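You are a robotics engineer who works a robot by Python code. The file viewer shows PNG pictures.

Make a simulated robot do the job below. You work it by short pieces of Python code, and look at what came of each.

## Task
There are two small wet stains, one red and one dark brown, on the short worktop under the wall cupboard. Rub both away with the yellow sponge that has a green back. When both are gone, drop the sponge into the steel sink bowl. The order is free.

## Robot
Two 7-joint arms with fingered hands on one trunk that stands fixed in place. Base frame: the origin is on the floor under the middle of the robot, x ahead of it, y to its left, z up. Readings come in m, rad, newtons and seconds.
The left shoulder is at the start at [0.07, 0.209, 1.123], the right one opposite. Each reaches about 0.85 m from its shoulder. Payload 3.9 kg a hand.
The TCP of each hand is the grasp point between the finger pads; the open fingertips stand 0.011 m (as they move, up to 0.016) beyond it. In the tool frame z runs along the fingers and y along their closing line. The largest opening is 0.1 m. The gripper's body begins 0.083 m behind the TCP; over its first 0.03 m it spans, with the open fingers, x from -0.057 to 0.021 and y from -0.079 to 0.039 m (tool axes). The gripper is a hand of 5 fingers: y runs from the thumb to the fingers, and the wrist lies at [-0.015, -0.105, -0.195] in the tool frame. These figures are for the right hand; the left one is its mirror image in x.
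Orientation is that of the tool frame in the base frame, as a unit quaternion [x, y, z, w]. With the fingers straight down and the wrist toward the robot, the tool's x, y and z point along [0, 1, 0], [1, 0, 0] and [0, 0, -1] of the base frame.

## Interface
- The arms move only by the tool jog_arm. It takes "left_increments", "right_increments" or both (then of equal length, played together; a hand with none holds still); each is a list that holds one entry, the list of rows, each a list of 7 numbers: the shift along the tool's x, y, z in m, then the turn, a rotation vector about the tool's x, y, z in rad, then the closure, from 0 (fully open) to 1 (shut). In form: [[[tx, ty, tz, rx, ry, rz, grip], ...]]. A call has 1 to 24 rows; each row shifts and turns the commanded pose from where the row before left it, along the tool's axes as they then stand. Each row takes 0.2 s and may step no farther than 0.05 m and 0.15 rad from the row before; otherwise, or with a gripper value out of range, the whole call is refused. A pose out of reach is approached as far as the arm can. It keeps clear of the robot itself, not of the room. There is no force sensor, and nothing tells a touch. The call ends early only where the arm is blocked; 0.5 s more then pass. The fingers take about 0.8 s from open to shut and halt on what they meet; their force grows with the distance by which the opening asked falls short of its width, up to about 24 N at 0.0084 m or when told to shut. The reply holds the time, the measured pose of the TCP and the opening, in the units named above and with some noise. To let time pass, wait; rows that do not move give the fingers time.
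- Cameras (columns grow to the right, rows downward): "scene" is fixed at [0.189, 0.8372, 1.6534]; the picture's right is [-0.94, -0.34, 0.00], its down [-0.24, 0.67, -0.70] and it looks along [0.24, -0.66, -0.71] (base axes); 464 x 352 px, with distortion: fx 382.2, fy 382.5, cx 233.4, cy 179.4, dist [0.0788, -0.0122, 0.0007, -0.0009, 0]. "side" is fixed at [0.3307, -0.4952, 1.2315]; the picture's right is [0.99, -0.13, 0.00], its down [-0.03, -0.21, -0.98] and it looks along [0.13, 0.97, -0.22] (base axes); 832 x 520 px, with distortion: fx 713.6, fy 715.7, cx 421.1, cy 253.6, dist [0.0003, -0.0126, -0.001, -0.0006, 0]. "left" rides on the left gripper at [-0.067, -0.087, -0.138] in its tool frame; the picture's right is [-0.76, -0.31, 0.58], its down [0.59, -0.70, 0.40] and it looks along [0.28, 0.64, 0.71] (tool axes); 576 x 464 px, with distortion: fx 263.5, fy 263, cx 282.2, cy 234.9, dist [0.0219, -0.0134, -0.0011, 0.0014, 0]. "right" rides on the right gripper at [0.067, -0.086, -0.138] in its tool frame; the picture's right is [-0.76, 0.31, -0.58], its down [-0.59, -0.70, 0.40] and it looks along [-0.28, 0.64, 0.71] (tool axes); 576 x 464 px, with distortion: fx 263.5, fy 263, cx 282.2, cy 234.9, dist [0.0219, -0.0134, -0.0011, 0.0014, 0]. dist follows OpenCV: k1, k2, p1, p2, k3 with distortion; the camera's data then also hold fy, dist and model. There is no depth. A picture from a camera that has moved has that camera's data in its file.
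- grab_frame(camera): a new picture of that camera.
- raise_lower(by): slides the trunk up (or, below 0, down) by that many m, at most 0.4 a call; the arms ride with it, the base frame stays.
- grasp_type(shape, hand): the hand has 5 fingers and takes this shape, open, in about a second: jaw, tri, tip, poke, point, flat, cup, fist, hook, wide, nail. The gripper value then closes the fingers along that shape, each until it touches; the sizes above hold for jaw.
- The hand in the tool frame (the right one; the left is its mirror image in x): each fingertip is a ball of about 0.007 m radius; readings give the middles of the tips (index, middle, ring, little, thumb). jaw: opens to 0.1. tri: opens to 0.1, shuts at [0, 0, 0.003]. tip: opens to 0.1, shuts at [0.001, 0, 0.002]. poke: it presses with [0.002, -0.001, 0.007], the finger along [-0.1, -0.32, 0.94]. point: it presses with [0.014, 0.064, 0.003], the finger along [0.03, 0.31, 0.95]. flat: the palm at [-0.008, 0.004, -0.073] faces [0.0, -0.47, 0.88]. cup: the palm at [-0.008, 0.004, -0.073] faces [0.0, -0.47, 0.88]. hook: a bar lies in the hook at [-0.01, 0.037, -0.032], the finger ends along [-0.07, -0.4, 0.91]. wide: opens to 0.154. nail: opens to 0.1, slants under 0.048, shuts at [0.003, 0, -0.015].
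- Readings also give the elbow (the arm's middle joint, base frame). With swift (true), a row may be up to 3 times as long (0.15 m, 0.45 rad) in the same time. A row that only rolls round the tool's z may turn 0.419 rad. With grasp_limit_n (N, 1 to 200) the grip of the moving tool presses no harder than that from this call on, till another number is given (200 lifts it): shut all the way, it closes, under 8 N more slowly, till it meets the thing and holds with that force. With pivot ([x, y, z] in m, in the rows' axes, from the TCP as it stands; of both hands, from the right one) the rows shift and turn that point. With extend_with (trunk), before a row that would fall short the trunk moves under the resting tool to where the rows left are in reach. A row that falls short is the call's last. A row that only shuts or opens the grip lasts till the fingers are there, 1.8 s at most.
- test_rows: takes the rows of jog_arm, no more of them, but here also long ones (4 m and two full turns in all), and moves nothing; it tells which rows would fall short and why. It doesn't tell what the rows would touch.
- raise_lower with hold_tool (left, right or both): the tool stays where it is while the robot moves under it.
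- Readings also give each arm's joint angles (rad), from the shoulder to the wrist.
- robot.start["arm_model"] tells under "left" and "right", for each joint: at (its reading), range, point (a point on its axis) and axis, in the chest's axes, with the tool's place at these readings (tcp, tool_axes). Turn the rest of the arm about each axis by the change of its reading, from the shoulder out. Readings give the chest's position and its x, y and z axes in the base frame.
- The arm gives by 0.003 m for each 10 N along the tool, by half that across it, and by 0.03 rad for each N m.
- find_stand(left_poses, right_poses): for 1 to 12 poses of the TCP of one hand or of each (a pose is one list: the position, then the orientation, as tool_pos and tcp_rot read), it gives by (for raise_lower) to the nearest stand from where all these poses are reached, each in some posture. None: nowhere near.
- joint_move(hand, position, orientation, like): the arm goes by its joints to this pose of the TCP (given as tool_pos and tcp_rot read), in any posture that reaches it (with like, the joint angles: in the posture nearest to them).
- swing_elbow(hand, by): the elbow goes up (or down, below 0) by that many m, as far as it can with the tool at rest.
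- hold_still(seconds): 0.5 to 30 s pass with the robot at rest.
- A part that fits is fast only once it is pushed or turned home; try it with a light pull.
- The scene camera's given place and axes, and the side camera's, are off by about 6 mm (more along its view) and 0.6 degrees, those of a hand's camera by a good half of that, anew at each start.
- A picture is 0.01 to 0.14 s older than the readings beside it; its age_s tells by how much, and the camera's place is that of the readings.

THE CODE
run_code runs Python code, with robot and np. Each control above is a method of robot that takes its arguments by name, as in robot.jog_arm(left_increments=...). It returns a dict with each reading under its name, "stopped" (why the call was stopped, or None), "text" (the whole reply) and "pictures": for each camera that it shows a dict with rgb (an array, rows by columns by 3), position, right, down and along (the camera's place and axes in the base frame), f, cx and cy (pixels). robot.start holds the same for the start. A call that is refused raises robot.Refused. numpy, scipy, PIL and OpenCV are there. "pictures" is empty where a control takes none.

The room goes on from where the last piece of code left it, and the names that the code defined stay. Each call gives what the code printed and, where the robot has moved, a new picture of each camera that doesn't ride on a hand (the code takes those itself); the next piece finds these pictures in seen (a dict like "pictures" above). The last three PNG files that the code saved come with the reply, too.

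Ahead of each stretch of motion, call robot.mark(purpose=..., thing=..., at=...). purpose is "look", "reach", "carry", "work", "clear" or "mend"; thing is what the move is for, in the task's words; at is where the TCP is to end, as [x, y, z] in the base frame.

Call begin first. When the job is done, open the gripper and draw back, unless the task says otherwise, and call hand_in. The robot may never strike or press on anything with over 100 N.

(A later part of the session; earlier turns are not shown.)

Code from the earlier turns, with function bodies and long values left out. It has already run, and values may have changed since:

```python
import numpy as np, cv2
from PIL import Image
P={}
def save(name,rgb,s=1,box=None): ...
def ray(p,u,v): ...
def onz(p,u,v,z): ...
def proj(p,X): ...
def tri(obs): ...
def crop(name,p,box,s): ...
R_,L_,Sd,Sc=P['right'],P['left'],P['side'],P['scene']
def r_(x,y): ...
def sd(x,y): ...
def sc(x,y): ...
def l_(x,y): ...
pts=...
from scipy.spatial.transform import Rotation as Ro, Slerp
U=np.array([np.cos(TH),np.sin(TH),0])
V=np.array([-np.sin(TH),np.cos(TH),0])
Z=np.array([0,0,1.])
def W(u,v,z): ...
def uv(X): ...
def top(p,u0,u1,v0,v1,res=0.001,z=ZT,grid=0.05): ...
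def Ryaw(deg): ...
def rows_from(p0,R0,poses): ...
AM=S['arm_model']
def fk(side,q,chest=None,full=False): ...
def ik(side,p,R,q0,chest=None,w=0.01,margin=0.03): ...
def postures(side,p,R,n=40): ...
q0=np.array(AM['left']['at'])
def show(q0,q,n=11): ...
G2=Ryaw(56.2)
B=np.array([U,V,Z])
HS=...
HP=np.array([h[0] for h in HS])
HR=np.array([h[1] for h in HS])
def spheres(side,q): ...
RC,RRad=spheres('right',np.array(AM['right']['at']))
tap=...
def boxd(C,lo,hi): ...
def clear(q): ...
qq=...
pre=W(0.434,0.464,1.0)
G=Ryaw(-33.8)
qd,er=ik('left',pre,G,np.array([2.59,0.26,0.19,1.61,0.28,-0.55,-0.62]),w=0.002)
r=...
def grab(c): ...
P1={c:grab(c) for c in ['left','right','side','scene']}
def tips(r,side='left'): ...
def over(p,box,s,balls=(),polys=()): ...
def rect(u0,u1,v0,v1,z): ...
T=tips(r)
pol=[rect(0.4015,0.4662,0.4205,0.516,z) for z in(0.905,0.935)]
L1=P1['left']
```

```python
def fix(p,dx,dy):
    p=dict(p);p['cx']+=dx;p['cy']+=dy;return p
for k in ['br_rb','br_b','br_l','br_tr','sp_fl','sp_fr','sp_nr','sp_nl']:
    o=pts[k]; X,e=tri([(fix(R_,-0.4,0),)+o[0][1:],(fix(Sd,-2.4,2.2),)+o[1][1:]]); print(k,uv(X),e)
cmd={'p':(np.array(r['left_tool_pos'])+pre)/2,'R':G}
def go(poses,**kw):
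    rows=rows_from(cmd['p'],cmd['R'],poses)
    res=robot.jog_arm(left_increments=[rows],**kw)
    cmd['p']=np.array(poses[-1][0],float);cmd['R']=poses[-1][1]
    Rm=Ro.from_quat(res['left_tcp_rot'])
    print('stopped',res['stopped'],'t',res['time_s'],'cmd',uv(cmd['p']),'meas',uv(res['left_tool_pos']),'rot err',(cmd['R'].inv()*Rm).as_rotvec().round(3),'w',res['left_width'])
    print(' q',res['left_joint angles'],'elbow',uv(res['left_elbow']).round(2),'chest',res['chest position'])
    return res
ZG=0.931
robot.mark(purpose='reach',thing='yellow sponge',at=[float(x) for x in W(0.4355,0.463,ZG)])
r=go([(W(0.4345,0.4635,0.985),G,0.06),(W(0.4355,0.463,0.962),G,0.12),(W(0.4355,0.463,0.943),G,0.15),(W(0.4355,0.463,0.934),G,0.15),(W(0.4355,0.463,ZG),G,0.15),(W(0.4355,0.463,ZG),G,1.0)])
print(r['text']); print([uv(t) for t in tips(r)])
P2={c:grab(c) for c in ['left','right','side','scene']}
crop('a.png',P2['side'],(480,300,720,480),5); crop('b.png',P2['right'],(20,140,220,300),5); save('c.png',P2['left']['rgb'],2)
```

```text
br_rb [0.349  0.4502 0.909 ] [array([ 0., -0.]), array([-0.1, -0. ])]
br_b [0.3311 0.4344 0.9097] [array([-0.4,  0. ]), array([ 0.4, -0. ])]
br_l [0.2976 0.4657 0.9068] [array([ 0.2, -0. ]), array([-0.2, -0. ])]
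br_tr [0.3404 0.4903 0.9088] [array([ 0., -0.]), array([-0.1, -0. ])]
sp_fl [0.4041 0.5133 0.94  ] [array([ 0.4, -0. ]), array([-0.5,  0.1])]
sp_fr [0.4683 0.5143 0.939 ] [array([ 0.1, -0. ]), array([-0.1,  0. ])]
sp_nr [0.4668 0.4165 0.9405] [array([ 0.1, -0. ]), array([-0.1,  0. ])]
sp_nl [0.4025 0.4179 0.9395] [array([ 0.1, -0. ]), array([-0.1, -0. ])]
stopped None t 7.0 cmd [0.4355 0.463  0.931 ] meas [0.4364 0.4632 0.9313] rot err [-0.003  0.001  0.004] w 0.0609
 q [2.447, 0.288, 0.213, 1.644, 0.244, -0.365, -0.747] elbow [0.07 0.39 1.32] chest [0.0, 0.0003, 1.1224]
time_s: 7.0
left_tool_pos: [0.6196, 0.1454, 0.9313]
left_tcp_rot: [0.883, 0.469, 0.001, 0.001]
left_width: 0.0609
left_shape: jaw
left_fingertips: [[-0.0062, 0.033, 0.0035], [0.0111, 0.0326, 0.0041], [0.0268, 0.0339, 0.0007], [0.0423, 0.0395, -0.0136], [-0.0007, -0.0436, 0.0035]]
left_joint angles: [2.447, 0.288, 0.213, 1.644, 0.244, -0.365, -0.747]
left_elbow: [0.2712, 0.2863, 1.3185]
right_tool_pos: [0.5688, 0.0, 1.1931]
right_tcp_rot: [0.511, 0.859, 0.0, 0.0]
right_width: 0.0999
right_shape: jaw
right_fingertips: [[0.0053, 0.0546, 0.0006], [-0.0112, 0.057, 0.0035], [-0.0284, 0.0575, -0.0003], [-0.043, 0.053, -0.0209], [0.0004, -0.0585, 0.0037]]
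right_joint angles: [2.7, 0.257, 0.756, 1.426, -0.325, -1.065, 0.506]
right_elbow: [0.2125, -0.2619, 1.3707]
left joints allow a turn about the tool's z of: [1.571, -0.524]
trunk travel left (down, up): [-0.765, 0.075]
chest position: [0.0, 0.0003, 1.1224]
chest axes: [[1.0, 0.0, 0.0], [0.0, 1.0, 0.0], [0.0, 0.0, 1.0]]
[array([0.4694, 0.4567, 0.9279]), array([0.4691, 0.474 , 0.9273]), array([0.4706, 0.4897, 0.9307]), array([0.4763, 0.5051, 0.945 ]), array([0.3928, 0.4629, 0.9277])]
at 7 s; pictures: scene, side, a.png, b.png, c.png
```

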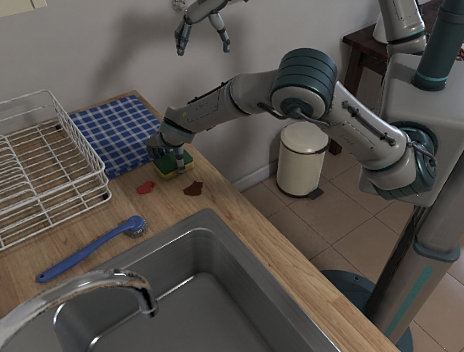

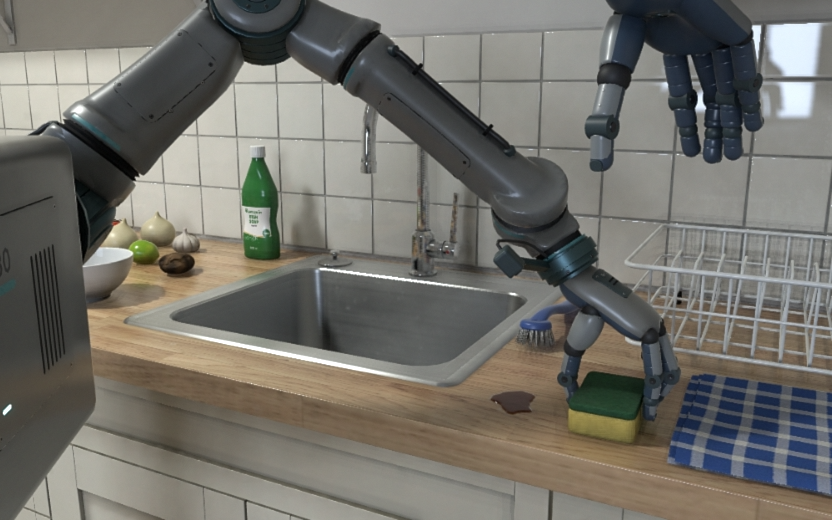

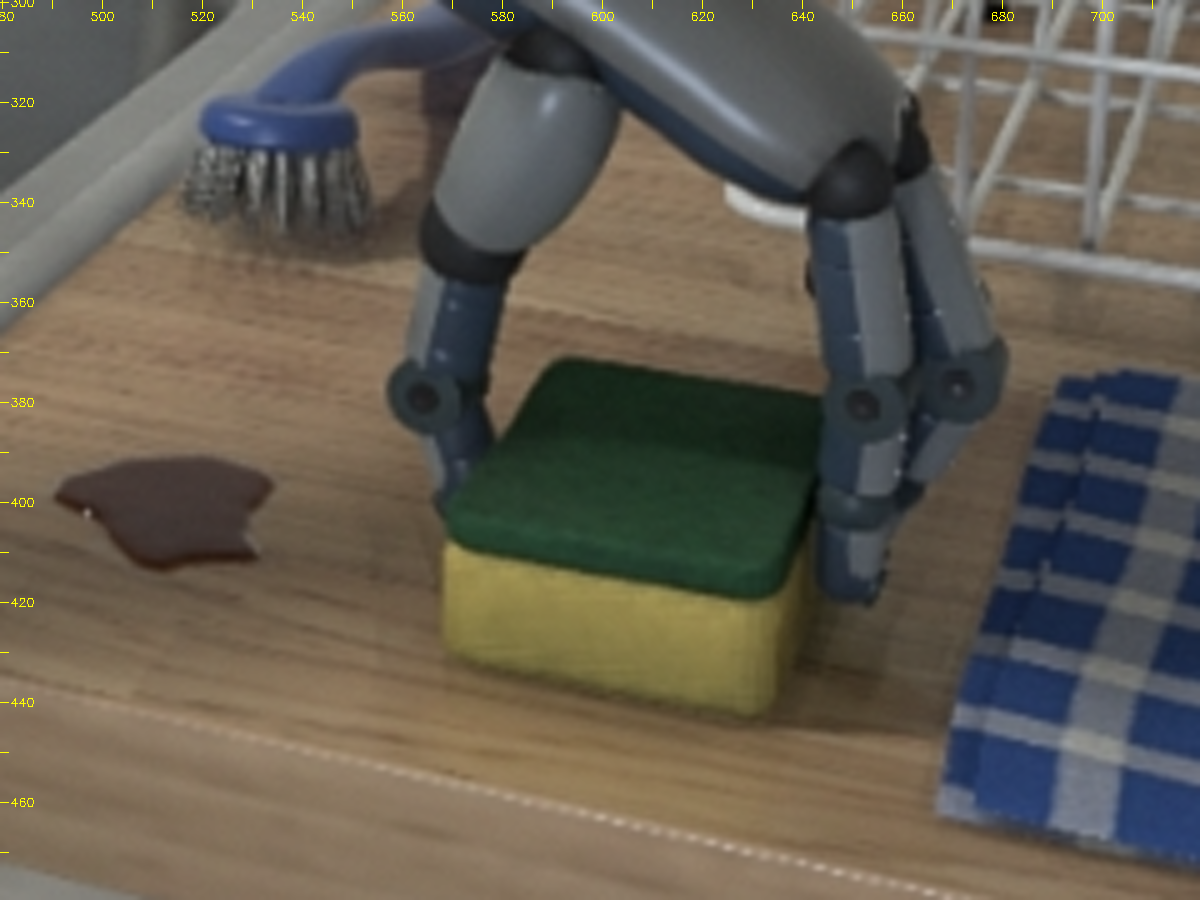

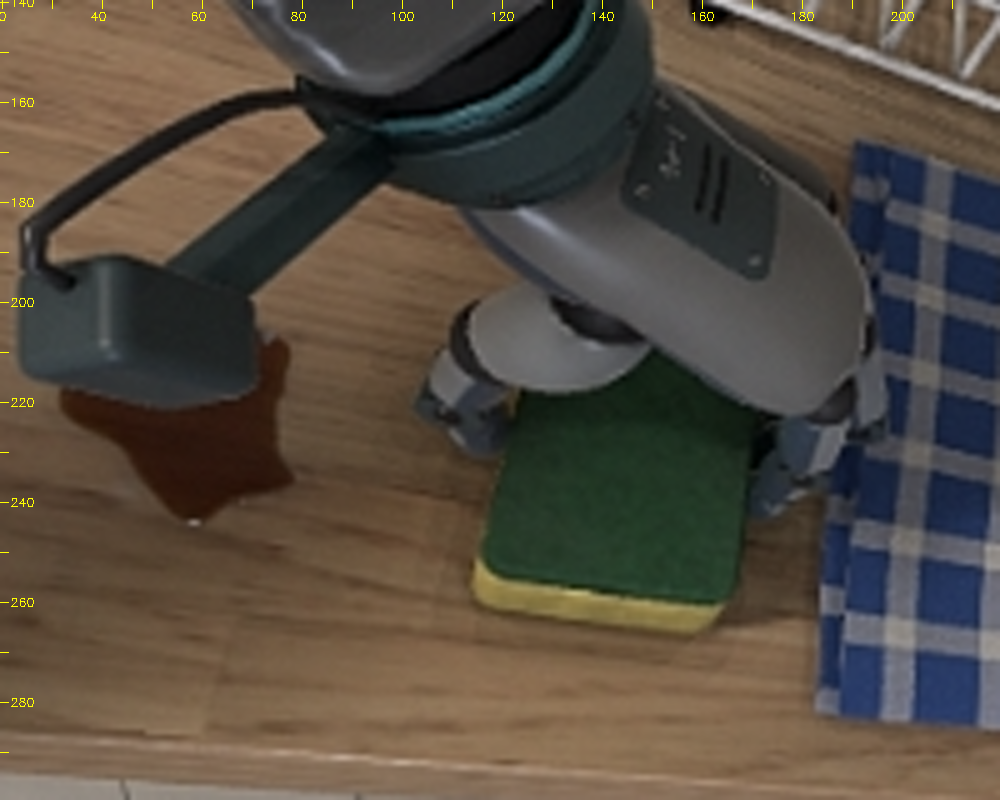

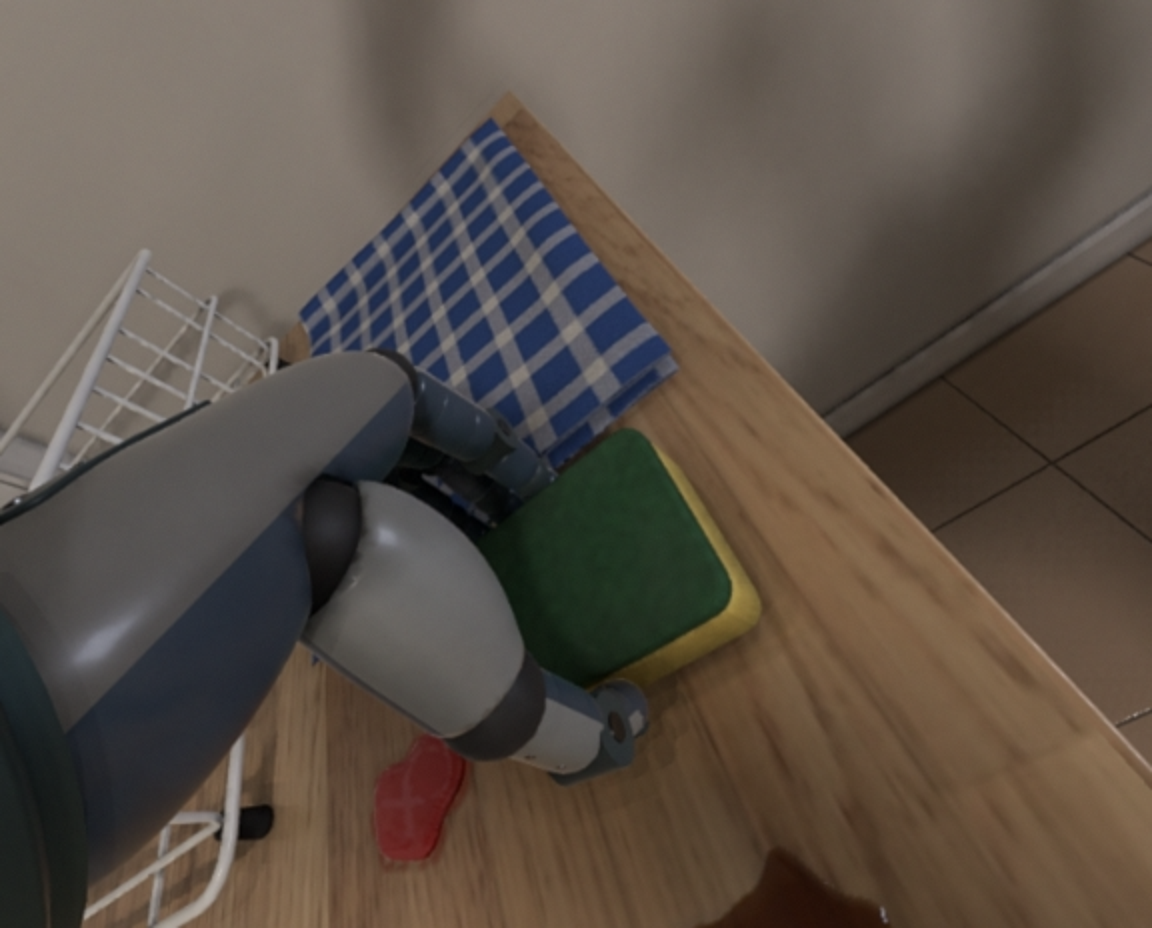

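```python
ZP=0.9283
robot.mark(purpose='work',thing='red stain',at=[float(x) for x in W(0.441,0.5615,ZP)])
poses=[(W(0.436,0.473,0.940),G,1),(W(0.438,0.505,0.946),G,1),(W(0.440,0.540,0.943),G,1),(W(0.441,0.558,0.935),G,1),(W(0.441,0.5615,ZP),G,1)]
for k in range(1,19):
    a=k*np.pi/3
    poses.append((W(0.411+0.03*np.cos(a),0.5615+0.004*np.sin(a),ZP),G,1))
r=go(poses); print(r['left_fingertips'])
P3={c:grab(c) for c in ['left','right','side','scene']}
crop('a.png',P3['side'],(480,280,720,460),5); crop('b.png',P3['right'],(20,100,240,300),5); save('c.png',P3['left']['rgb'],2)
```

```text
stopped None t 12.3 cmd [0.441  0.5615 0.9283] meas [0.4407 0.5611 0.9305] rot err [ 0.002  0.001 -0.003] w 0.0113
 q [2.264, 0.398, 0.232, 1.288, 0.225, -0.616, -0.74] elbow [0.07 0.42 1.27] chest [-0.0001, -0.0005, 1.1228]
[[-0.0056, -0.0032, -0.0009], [0.0114, 0.0006, 0.0014], [0.0281, 0.0021, 0.001], [0.0427, 0.0017, -0.0132], [-0.0015, -0.0401, 0.0049]]
at 13 s; pictures: scene, side, a.png, b.png, c.png
```

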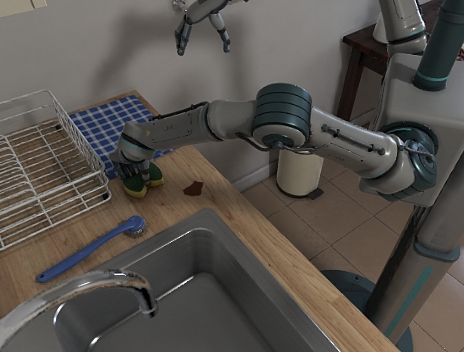

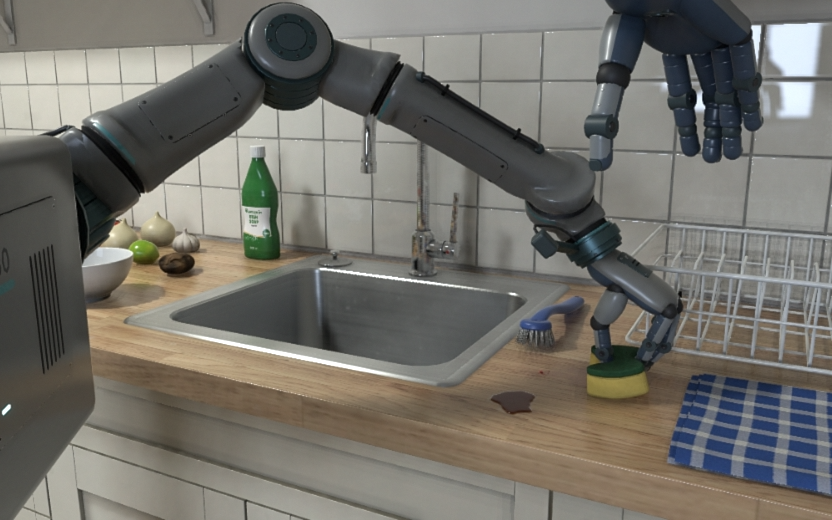

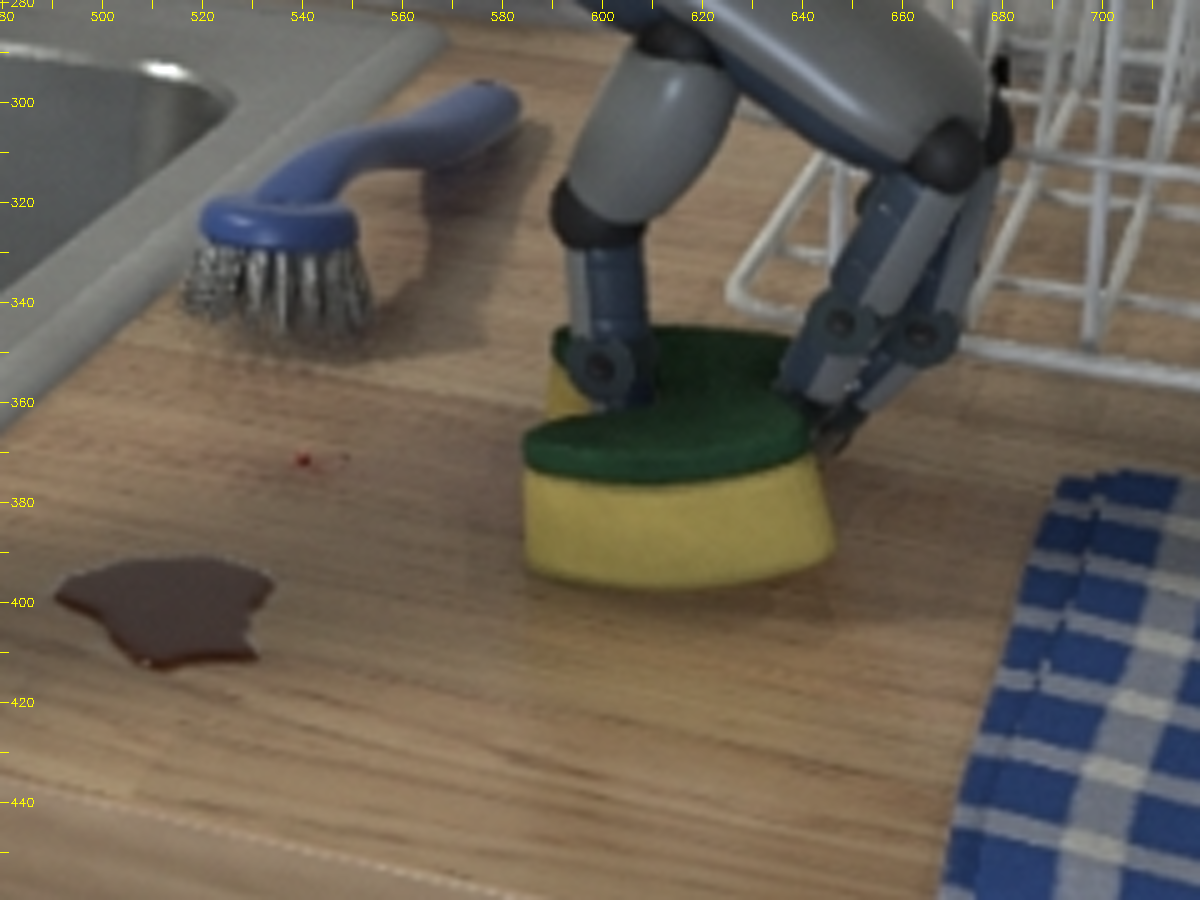

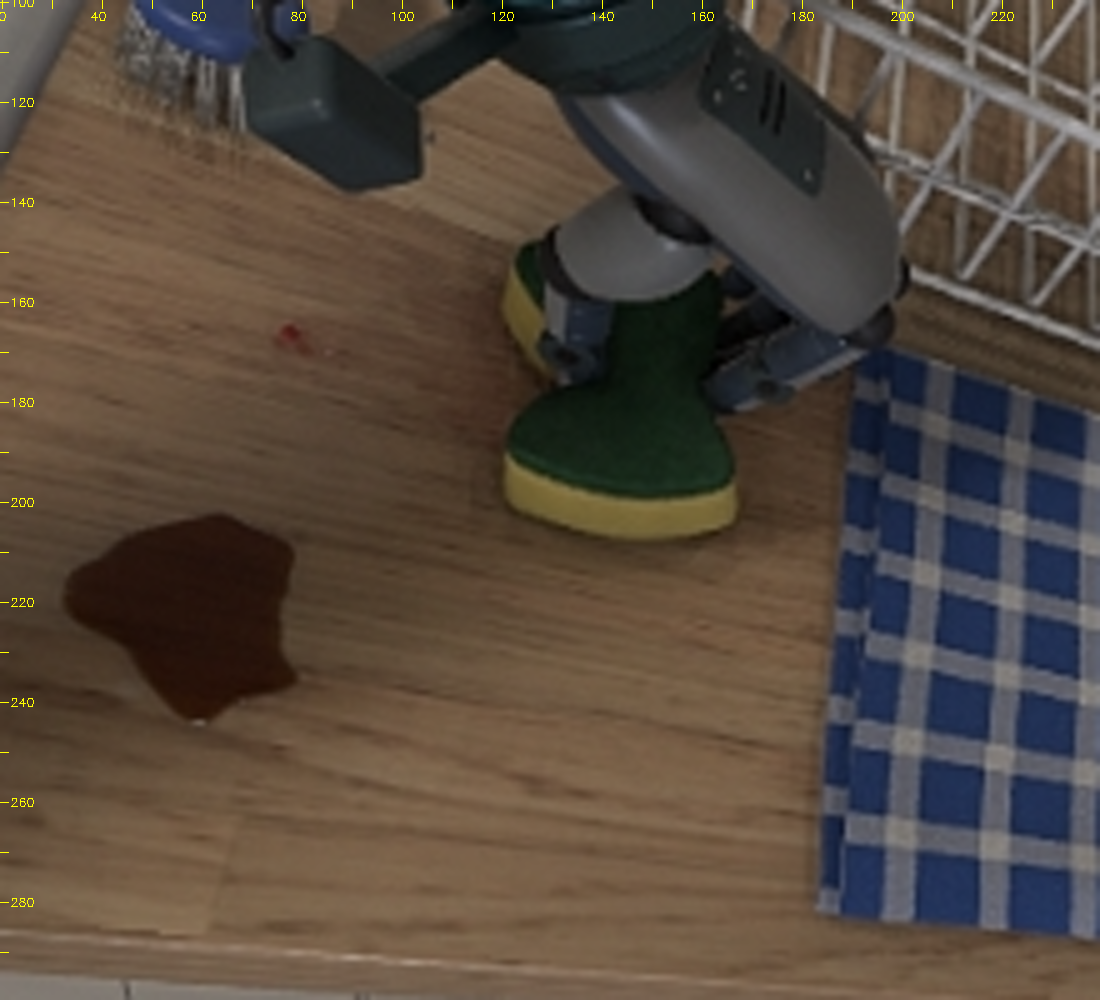

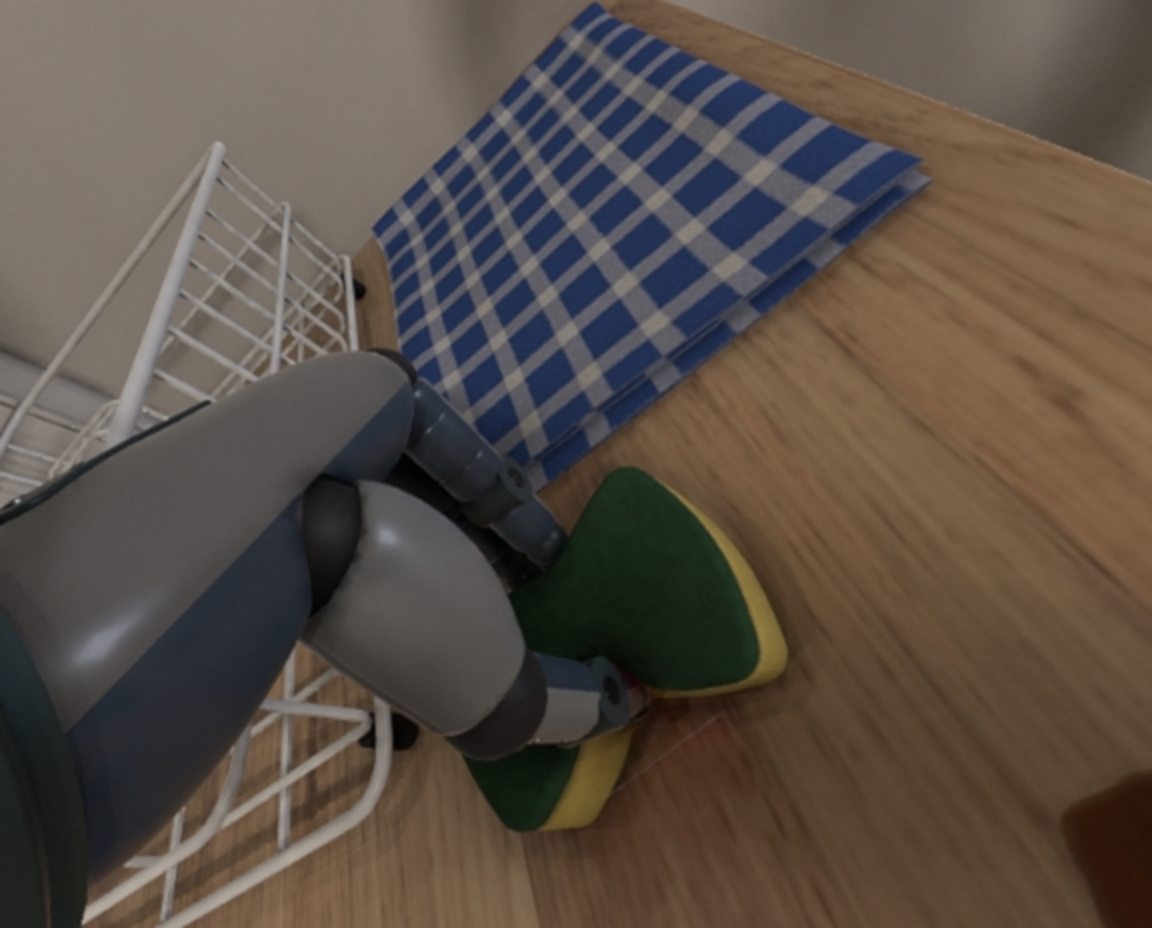

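```python
ZT=0.909
FX={'right':(-0.4,0),'side':(-2.4,2.2),'left':(-5,-3),'scene':(0,0)}
def avg(c,n=6):
    ps=[grab(c) for i in range(n)]; p=dict(ps[0]); p['rgb']=np.mean([q['rgb'].astype(float) for q in ps],0); return p
def tv(p,c,box=(0.24,0.52,0.39,0.67),res=0.0006,grid=0.02*0+0.05): return top(fix(p,*FX[c]),*box,res=res,z=ZT,grid=grid)
def redness(im):
    f=cv2.GaussianBlur(im.astype(np.float32),(0,0),2)+1
    return np.log(f[...,0]/f[...,1]),np.log(f[...,1]/f[...,2])
def redmap(p,c,ref=None,k=1200,**kw):
    im=tv(p,c,grid=0,**kw); a,b=redness(im)
    if ref is not None:
        a0,b0=redness(tv(ref,c,grid=0,**kw)); a=a-a0; b=b-b0
    m=im.sum(2)>0
    a=a-np.median(a[m]); b=b-np.median(b[m])
    g=np.clip(128+k*a,0,255).astype(np.uint8)
    return np.dstack([g]*3)
A3={c:avg(c) for c in ['left','right','side','scene']}
Image.fromarray(np.vstack([np.hstack([tv(A3[c],c) for c in ['right','left','side']]),np.hstack([redmap(A3['right'],'right',P['right']),redmap(A3['left'],'left'),redmap(A3['side'],'side',P['side'])])])).save('a.png')
crop('b.png',A3['left'],(220,280,420,464),6)
print(robot.grab_frame(camera='left')['text'])
```

```text
taken
at 18 s; pictures: a.png, b.png
```

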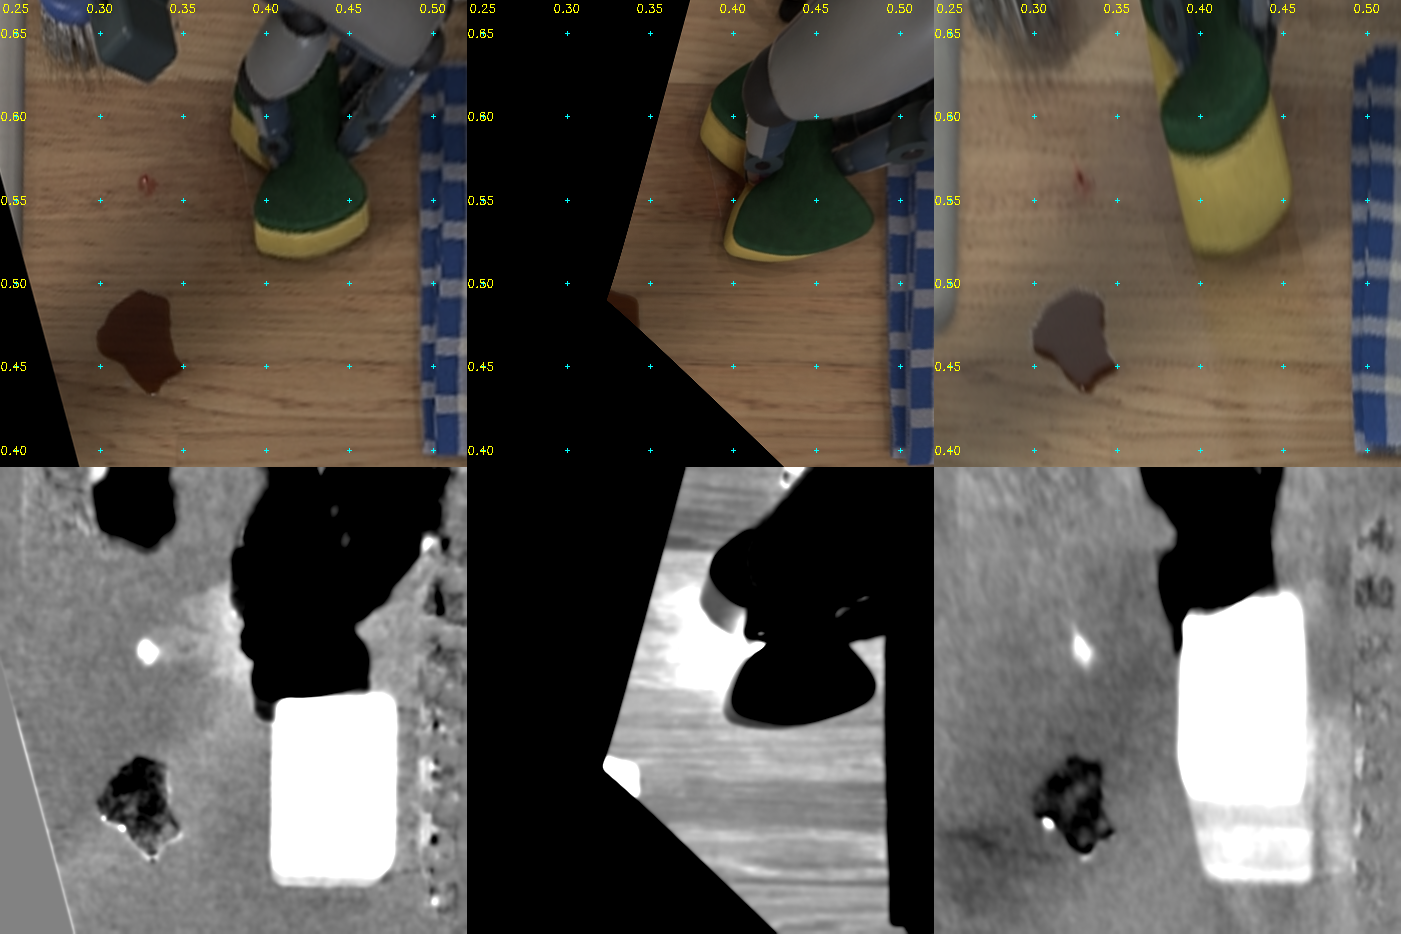

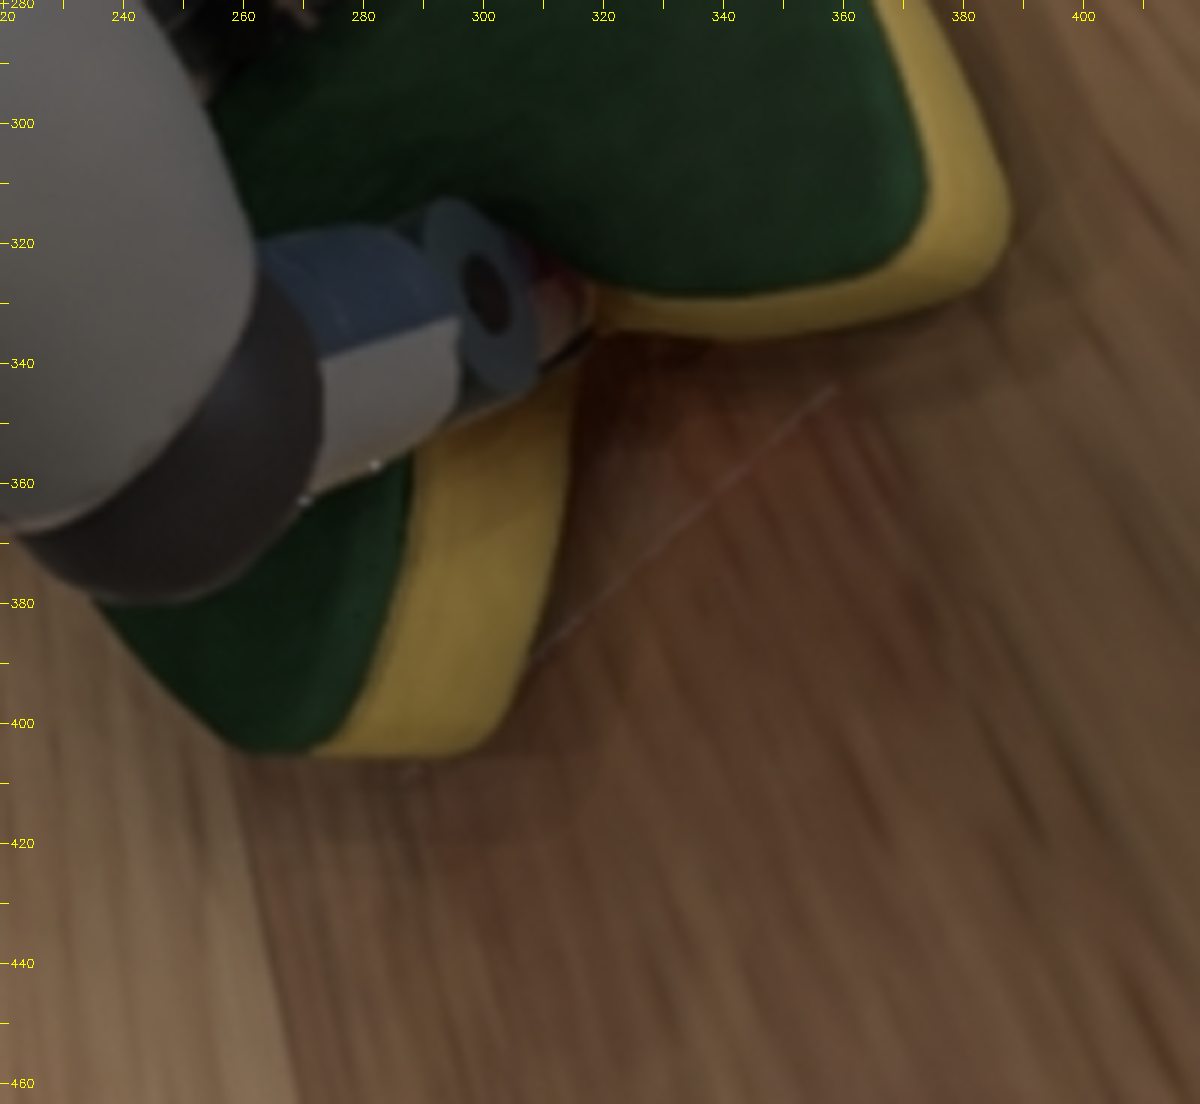

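```python
robot.mark(purpose='work',thing='red stain',at=[float(x) for x in W(0.349,0.563,ZP)])
poses=[]
for k in range(1,21):
    a=k*np.pi/4
    amp=0.050 if k>2 else 0.040
    poses.append((W(0.399+amp*np.cos(a),0.563+0.005*np.sin(a),ZP),G,1))
r=go(poses,grasp_limit_n=13); print(r['left_fingertips'])
A4={c:avg(c,3) for c in ['left','right','side','scene']}
def report(A,name='a.png',**kw):
    Image.fromarray(np.vstack([np.hstack([tv(A[c],c,**kw) for c in ['right','left','side']]),np.hstack([redmap(A['right'],'right',P['right'],**kw),redmap(A['left'],'left',k=600,**kw),redmap(A['side'],'side',P['side'],**kw)])])).save(name)
report(A4); crop('b.png',A4['side'],(480,280,720,460),5); save('c.png',A4['left']['rgb'],2)
```

```text
stopped None t 22.4 cmd [0.349  0.563  0.9283] meas [0.3507 0.5624 0.9305] rot err [-0.005  0.002 -0.007] w 0.0043
 q [2.513, 0.574, 0.079, 1.623, 0.18, -0.51, -0.897] elbow [-0.    0.43  1.3 ] chest [0.0005, -0.0006, 1.1233]
[[-0.0068, 0.0009, 0.0002], [0.0102, 0.001, 0.0045], [0.0284, 0.0024, 0.0022], [0.0427, 0.0017, -0.0132], [-0.0036, -0.0315, 0.003]]
at 23 s; pictures: scene, side, a.png, b.png, c.png
```

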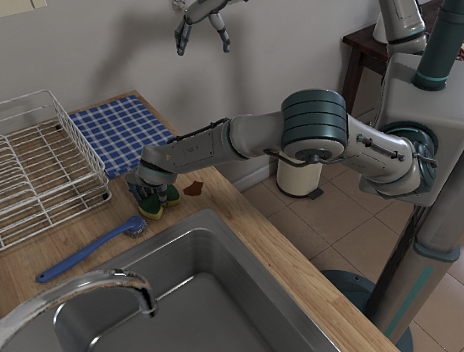

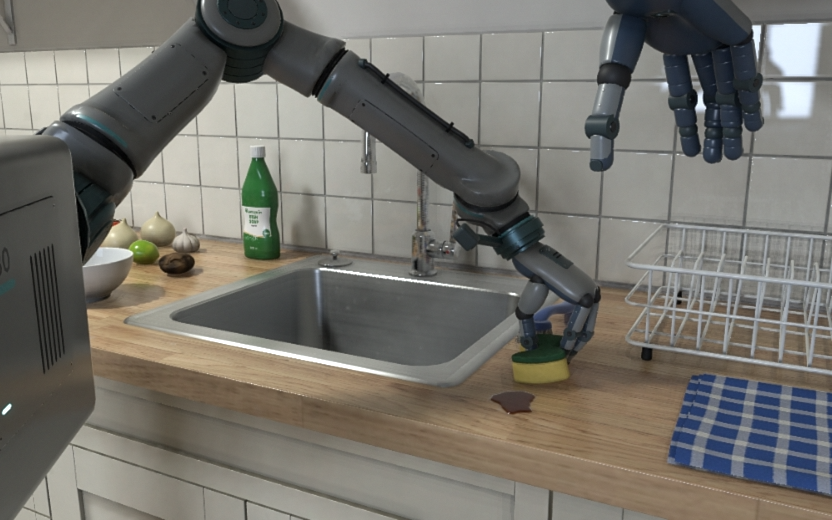

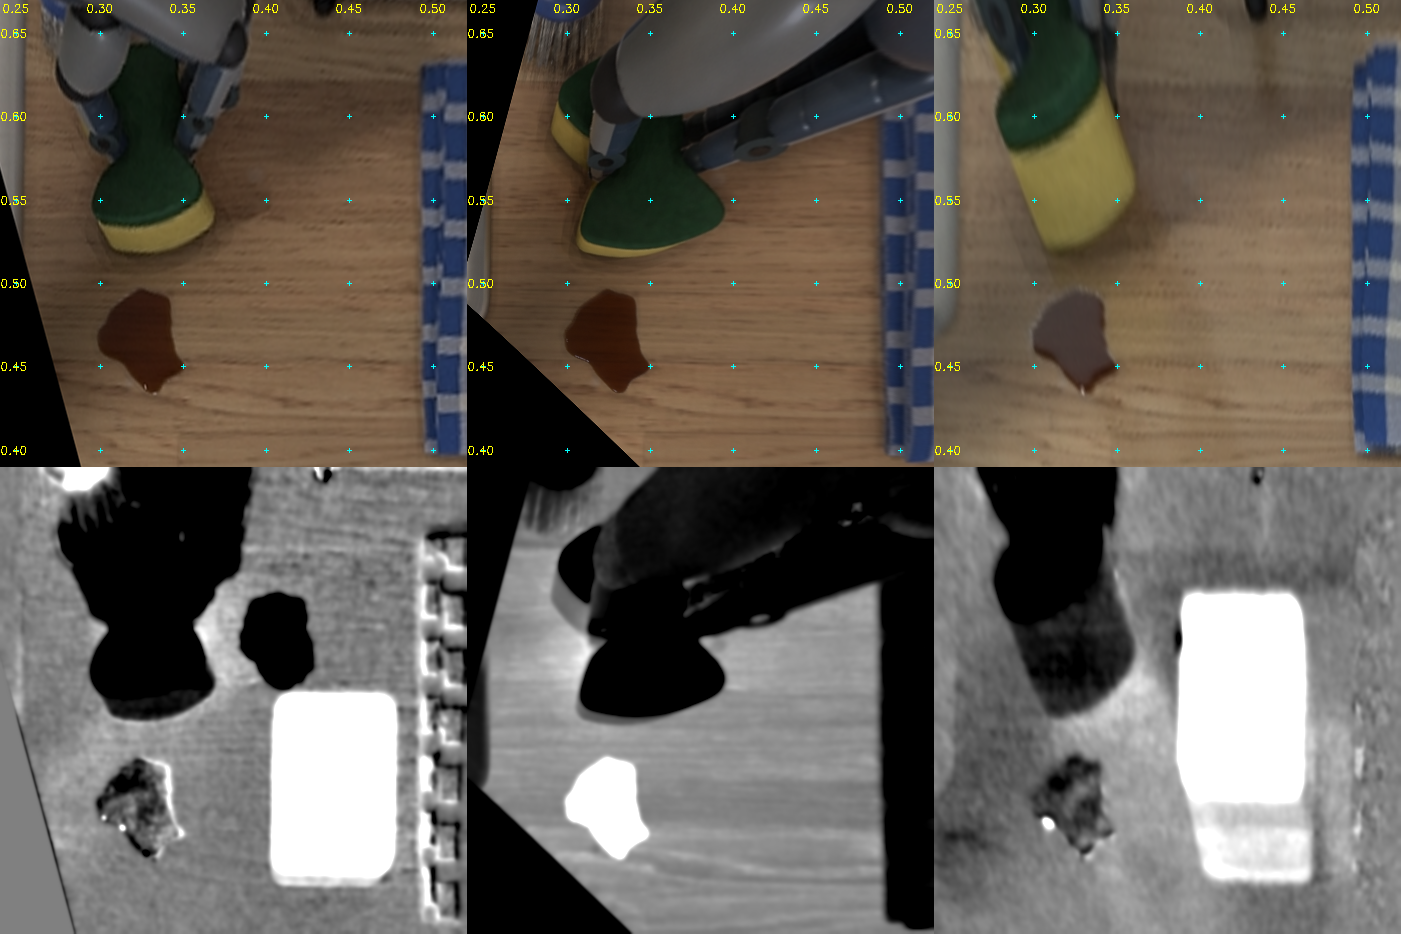

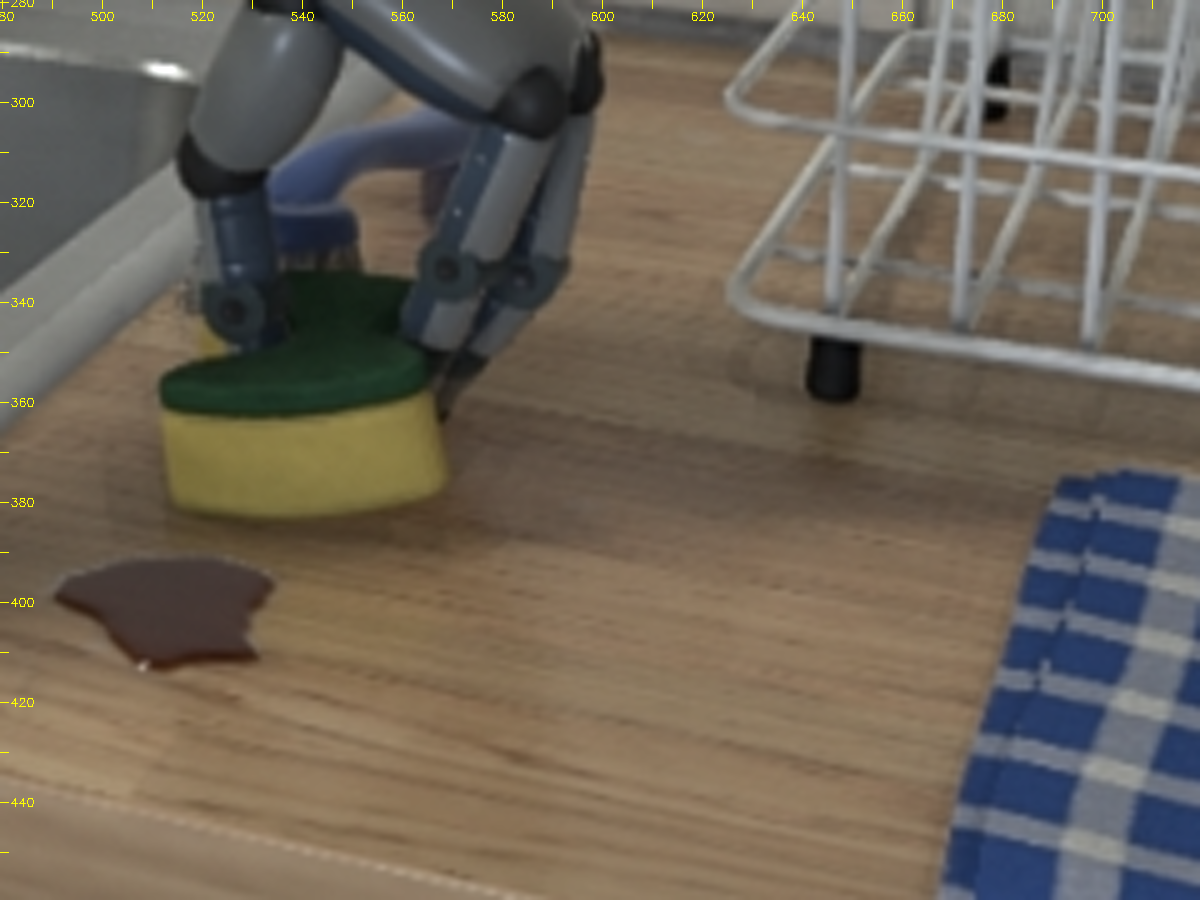

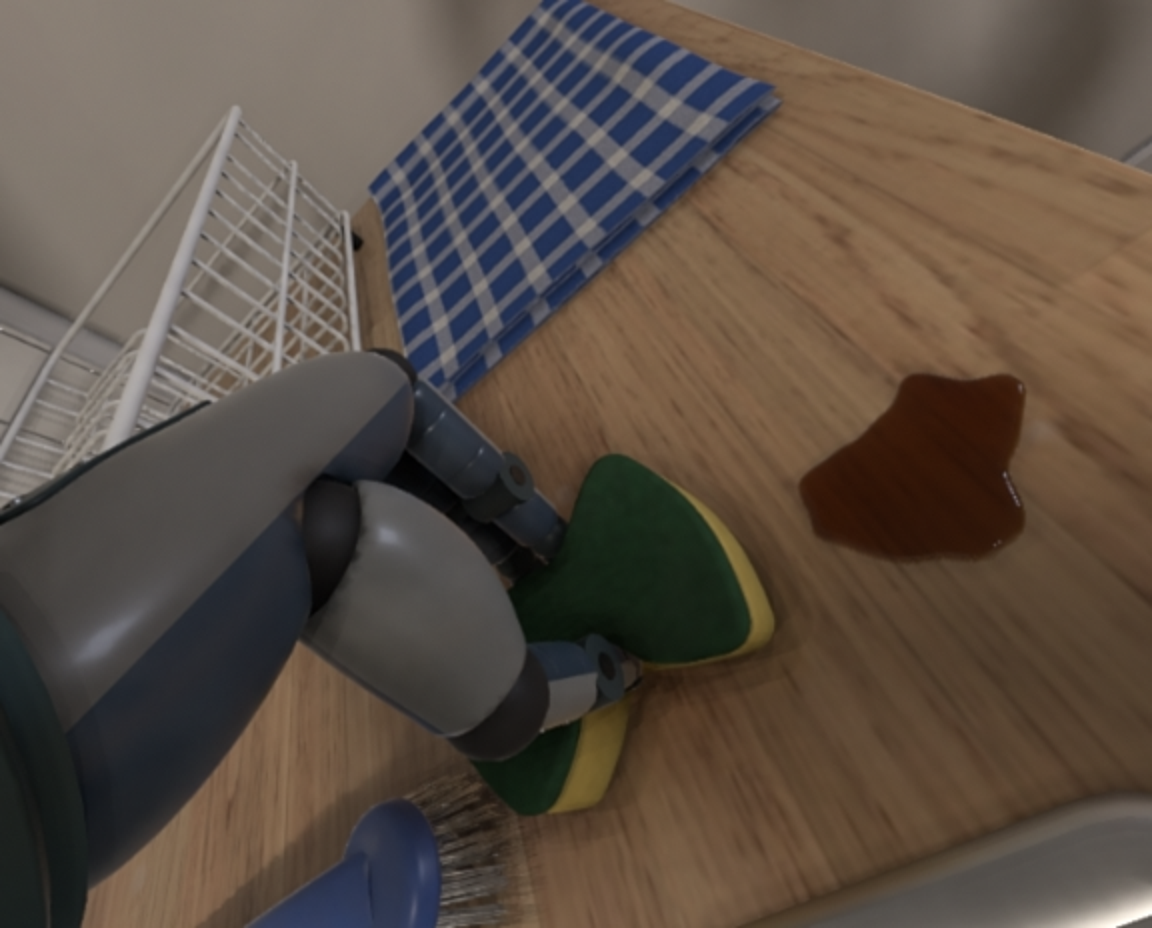

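```python
robot.mark(purpose='work',thing='dark brown stain',at=[float(x) for x in W(0.380,0.464,ZP)])
poses=[(W(0.349,0.556,0.940),G,1),(W(0.346,0.522,0.948),G,1),(W(0.343,0.482,0.946),G,1),(W(0.341,0.466,0.938),G,1),(W(0.341,0.464,ZP),G,1),
       (W(0.333,0.461,ZP),G,1),(W(0.324,0.464,ZP),G,1)]
for k in range(1,16):
    a=np.pi+k*np.pi/3
    poses.append((W(0.351+0.029*np.cos(a),0.464-0.008*np.sin(a),ZP),G,1))
r=go(poses); print(r['left_fingertips'])
A5={c:avg(c,3) for c in ['left','right','side','scene']}
report(A5); crop('b.png',A5['scene'],(100,140,240,250),8); save('c.png',A5['left']['rgb'],2)
```

```text
stopped None t 28.1 cmd [0.38   0.464  0.9283] meas [0.3794 0.4647 0.9303] rot err [ 0.005 -0.004  0.003] w 0.0043
 q [2.574, 0.408, 0.15, 1.84, 0.148, -0.309, -0.777] elbow [0.02 0.4  1.33] chest [-0.0015, 0.0001, 1.1239]
[[-0.0072, 0.0007, -0.0004], [0.0102, 0.001, 0.0045], [0.028, 0.0032, 0.0027], [0.0427, 0.0017, -0.0132], [-0.0036, -0.0315, 0.003]]
at 28 s; pictures: scene, side, a.png, b.png, c.png
```

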